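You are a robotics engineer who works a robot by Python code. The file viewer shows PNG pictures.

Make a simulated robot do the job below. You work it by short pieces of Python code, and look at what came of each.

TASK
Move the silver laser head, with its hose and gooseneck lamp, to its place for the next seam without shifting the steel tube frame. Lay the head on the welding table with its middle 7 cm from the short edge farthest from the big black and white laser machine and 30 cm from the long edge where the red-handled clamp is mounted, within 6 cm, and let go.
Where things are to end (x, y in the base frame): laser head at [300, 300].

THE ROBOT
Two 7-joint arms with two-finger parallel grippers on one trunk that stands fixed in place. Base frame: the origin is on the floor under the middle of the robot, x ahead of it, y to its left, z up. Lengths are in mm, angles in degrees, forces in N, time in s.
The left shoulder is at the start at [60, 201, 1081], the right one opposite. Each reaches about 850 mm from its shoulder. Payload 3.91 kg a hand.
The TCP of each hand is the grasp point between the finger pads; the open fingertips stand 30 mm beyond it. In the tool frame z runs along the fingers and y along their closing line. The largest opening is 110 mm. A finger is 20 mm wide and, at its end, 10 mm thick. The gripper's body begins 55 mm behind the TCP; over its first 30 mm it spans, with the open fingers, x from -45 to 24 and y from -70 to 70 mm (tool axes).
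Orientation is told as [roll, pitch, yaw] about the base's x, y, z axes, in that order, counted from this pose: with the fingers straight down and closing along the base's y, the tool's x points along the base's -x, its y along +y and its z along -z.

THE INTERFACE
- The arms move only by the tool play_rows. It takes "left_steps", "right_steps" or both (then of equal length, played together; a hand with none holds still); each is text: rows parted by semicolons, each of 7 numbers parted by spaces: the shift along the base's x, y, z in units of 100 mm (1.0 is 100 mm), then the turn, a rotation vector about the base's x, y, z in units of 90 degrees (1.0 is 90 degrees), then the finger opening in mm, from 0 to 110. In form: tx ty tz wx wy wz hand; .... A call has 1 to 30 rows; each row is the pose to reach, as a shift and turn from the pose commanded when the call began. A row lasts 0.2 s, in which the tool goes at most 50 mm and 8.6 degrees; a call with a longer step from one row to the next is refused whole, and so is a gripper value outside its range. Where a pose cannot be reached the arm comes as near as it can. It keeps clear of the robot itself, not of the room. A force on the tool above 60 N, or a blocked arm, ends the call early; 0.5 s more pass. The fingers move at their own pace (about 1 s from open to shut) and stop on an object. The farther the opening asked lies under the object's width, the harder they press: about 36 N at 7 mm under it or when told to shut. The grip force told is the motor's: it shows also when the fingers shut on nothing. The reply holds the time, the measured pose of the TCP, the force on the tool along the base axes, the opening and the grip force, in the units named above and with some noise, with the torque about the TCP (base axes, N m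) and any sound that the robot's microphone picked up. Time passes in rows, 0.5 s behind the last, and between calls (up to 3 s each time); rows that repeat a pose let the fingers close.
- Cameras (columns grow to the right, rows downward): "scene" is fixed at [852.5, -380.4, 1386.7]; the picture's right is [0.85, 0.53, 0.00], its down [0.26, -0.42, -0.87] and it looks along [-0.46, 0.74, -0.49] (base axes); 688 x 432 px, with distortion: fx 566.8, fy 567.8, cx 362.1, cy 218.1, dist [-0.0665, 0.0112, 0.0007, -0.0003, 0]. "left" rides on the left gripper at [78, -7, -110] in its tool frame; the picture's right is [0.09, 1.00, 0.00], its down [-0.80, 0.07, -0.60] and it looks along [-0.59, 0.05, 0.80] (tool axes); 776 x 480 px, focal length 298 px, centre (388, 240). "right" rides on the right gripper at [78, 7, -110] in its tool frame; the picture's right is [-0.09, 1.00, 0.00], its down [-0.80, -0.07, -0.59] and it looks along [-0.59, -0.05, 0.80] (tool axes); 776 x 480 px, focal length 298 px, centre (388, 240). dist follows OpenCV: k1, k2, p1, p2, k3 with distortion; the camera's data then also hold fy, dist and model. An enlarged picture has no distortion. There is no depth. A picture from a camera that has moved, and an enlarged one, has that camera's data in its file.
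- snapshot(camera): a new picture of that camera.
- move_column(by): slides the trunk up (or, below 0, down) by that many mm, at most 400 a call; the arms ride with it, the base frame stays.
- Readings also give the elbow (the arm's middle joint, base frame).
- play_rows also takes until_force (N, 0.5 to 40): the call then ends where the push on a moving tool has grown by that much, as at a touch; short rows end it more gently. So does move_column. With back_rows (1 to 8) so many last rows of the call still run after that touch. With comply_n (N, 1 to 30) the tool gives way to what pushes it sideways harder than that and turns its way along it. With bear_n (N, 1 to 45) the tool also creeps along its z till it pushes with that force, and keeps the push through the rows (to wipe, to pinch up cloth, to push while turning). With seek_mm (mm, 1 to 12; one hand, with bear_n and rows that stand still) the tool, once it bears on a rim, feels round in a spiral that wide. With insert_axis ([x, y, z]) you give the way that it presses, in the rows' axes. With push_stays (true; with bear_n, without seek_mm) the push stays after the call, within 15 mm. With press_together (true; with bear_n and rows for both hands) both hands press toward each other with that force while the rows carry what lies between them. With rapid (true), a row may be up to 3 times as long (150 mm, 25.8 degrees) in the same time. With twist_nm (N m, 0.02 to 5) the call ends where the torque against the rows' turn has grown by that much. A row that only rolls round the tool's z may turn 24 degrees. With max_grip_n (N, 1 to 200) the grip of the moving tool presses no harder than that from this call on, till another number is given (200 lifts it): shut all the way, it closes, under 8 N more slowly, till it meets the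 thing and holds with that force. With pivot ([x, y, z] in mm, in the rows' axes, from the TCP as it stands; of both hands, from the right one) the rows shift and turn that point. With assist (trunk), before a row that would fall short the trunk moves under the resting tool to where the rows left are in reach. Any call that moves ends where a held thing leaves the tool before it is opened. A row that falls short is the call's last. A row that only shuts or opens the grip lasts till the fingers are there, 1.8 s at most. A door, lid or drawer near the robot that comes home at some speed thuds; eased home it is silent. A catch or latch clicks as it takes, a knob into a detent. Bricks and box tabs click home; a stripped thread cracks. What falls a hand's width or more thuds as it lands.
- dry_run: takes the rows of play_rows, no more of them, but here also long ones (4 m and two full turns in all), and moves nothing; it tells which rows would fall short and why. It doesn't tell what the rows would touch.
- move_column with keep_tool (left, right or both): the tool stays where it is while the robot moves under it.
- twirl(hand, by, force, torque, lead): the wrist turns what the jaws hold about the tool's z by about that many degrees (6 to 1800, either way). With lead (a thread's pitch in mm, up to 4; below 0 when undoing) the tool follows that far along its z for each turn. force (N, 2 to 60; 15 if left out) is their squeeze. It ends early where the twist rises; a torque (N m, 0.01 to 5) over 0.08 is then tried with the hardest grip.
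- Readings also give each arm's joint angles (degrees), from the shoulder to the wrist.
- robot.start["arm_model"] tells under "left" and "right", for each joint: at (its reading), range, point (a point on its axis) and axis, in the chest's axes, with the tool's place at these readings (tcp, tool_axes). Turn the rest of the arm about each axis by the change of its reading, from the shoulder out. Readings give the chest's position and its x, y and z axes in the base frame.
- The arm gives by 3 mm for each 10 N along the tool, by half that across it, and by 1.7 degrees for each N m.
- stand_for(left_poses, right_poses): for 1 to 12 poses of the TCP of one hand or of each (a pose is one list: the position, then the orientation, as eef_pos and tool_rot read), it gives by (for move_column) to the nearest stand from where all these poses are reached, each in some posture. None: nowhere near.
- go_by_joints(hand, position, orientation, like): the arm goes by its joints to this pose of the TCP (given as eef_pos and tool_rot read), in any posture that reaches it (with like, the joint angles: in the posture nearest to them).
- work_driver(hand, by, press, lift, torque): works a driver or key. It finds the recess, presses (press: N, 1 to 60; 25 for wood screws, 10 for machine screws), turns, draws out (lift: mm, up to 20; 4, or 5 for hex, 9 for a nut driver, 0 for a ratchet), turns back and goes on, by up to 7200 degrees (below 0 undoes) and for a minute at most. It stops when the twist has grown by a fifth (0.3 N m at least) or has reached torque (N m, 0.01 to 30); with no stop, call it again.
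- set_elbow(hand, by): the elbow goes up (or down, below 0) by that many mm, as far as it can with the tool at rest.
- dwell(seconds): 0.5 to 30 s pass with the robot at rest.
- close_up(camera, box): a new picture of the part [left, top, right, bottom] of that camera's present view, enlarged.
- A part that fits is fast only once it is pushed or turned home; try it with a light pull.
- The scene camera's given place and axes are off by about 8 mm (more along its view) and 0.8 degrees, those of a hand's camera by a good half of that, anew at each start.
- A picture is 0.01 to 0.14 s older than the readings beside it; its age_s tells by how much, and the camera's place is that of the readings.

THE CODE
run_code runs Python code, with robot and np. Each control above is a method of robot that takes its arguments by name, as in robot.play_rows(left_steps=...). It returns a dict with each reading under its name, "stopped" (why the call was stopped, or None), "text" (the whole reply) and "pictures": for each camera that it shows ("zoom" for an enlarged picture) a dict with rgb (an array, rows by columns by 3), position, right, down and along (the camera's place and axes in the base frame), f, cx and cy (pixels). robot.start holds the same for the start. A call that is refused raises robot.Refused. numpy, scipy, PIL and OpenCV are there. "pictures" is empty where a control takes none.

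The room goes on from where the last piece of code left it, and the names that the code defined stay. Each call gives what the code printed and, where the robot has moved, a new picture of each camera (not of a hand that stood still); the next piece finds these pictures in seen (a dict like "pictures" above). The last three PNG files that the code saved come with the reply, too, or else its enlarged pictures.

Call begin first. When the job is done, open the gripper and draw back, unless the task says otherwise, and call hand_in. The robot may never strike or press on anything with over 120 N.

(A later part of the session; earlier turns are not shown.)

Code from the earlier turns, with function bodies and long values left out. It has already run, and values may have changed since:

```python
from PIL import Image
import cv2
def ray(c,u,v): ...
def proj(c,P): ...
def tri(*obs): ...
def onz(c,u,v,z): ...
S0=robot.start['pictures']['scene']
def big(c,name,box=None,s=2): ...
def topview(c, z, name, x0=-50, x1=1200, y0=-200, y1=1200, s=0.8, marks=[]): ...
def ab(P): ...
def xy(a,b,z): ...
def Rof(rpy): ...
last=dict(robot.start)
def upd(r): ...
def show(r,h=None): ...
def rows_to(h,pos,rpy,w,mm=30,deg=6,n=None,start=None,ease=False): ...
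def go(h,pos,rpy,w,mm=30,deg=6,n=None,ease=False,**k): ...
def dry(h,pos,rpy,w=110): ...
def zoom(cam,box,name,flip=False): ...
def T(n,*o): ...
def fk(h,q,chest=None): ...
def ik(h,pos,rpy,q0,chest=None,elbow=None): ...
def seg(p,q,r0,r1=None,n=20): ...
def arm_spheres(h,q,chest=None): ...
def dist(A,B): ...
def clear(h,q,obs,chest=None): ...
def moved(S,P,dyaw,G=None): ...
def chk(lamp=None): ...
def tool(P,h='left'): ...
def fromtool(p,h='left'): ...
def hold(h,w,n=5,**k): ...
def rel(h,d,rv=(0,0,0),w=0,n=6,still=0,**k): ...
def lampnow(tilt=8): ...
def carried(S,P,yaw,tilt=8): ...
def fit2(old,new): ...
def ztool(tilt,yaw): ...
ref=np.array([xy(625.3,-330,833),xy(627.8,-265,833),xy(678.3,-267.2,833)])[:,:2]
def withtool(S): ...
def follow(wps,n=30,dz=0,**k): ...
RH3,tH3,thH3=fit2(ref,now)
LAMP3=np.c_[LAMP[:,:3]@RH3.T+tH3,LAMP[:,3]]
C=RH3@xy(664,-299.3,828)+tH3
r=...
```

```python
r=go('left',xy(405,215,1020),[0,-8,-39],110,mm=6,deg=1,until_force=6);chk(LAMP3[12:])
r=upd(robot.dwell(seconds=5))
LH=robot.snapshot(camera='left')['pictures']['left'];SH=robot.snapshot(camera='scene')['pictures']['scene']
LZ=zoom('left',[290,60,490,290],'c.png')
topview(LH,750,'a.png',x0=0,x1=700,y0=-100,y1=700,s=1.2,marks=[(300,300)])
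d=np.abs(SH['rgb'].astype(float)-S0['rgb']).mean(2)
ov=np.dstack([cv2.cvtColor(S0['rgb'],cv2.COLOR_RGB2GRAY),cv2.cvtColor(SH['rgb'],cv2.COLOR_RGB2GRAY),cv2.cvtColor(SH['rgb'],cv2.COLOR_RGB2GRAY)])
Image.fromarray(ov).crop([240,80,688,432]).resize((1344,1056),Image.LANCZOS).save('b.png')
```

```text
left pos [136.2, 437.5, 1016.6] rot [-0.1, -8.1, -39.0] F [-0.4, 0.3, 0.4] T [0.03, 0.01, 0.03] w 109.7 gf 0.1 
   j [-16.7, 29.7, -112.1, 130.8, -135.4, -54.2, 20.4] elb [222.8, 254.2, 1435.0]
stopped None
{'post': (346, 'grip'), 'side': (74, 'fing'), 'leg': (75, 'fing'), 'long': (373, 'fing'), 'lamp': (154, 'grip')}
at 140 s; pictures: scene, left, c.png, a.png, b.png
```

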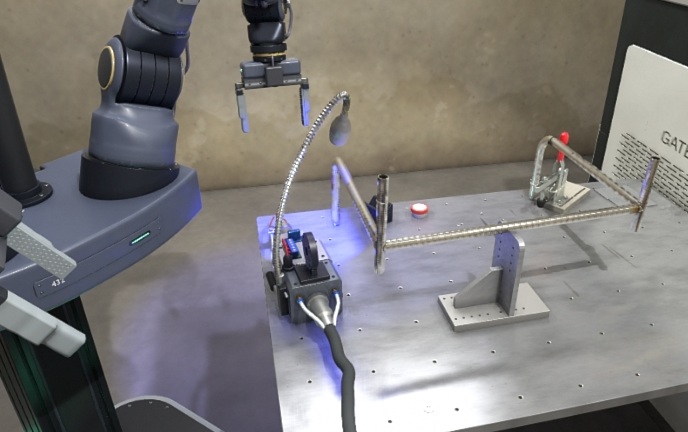

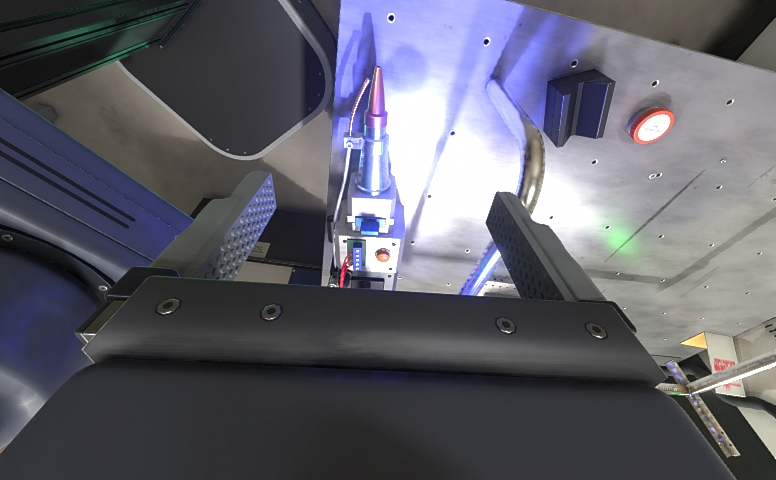

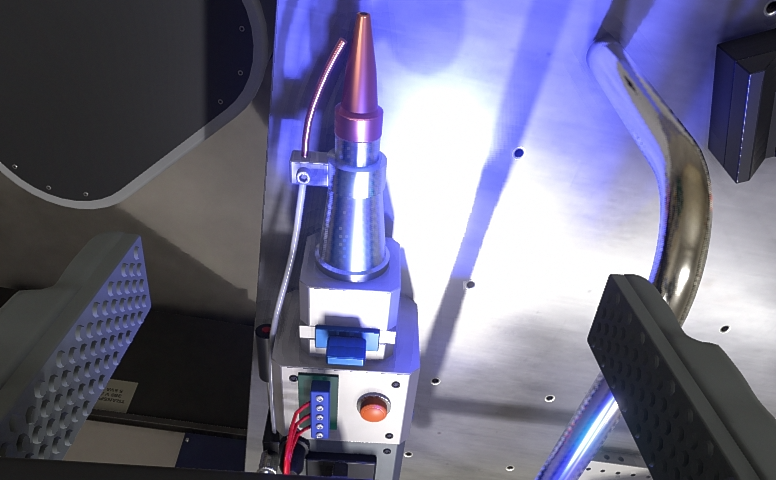

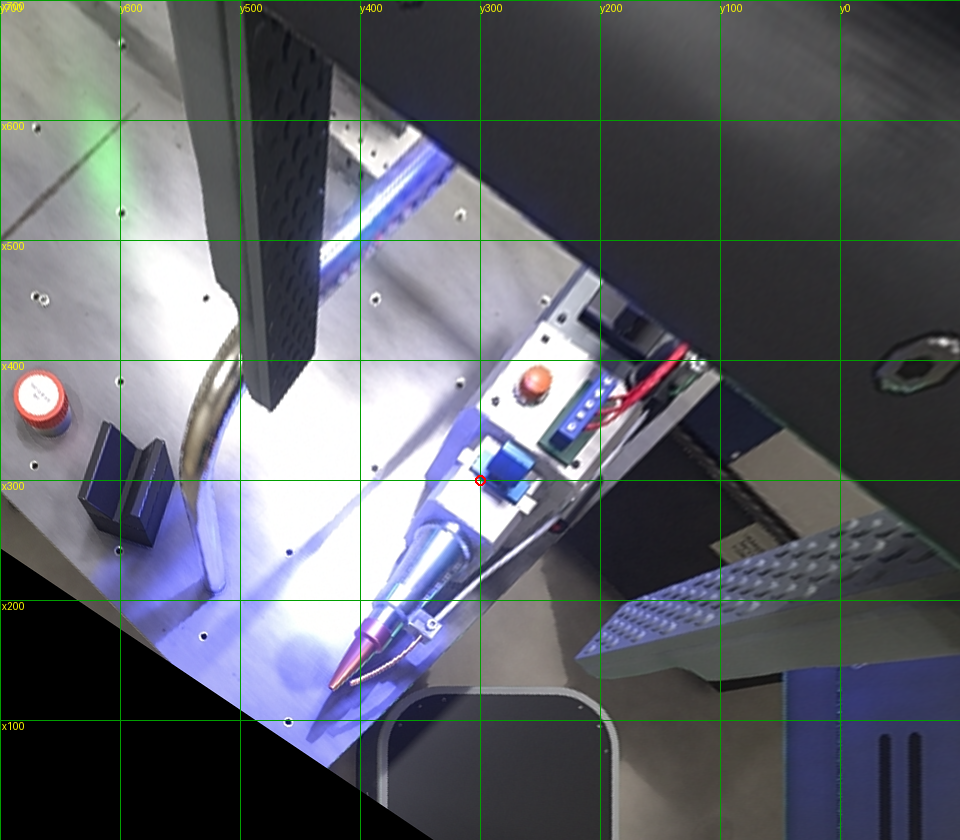

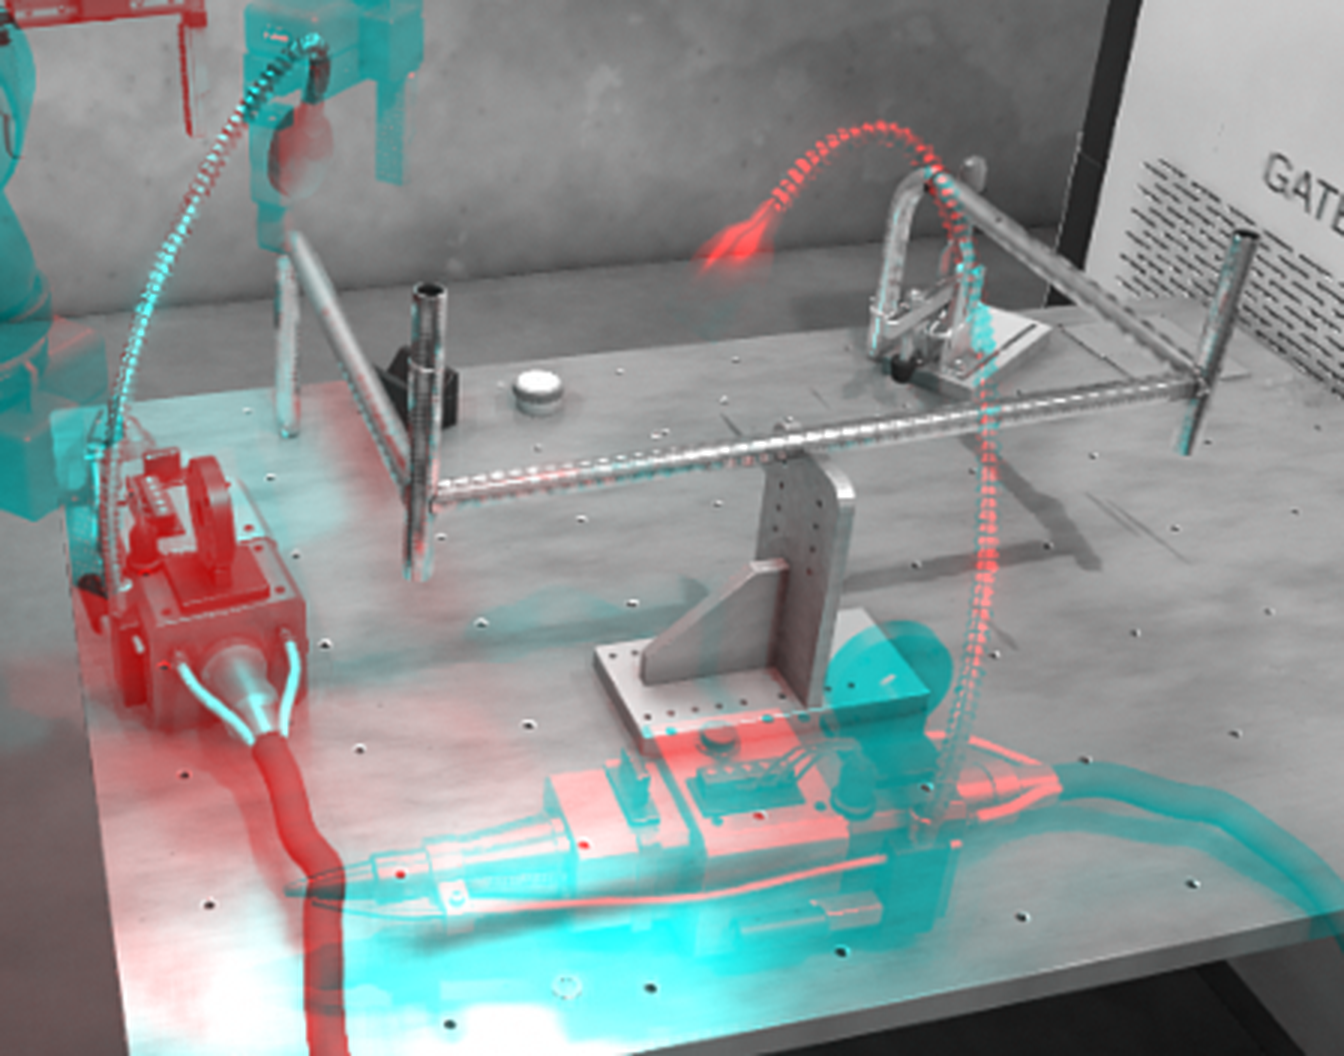

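```python
now=np.array([onz(LZ,*p,833) for p in [(294,378),(396,385),(389,435)]])[:,:2]
RH4,tH4,th4=fit2(ref,now)
e1=[ab(onz(LH,*p,750)) for p in [(340,5),(330,150),(322,260)]];e2=[ab(onz(LH,*p,750)) for p in [(520,3),(640,35),(770,71)]]
print(e1,e2)
for a in (630,650):
    M=RH4@xy(a,-296,798)+tH4;print(M.round(0),'from short edge',round(ab(M)[0]-np.mean([p[0] for p in e1])),'from long edge',round(np.mean([p[1] for p in e2])-ab(M)[1]))
print('green lamp at start / now');
zoom('scene',[250,200,380,340],'a.png');zoom('right',[300,20,776,310],'b.png');
```

```text
-81.28620384042885 [[ 0.20952956  0.14337029]
 [-0.30705169  0.05842511]
 [ 0.09752213 -0.2017954 ]]
[array([345. , 255.8, 750. ]), array([344. , 100.8, 750. ]), array([ 341.7, -123.5,  750. ])] [array([514.3, 290.3, 750. ]), array([645.6, 290.1, 750. ]), array([807.3, 288.6, 750. ])]
[280. 307. 798.] from short edge 72 from long edge 270
[296. 296. 798.] from short edge 75 from long edge 290
green lamp at start / now
at 140 s; pictures: a.png, b.png
```

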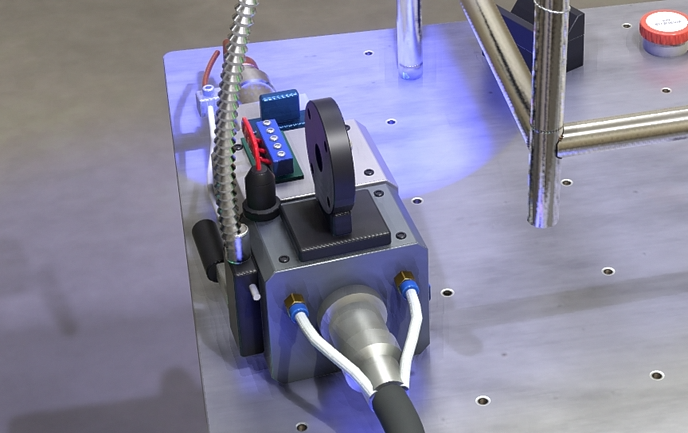

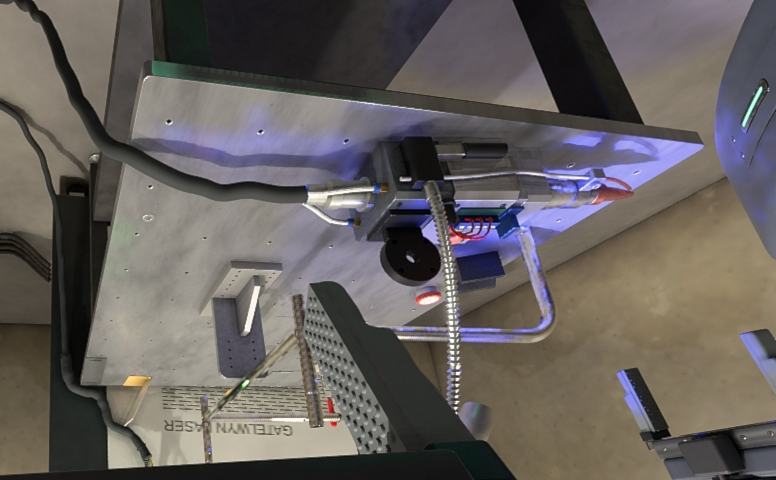

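Request:
hand_in()

```text
Handed in.
```

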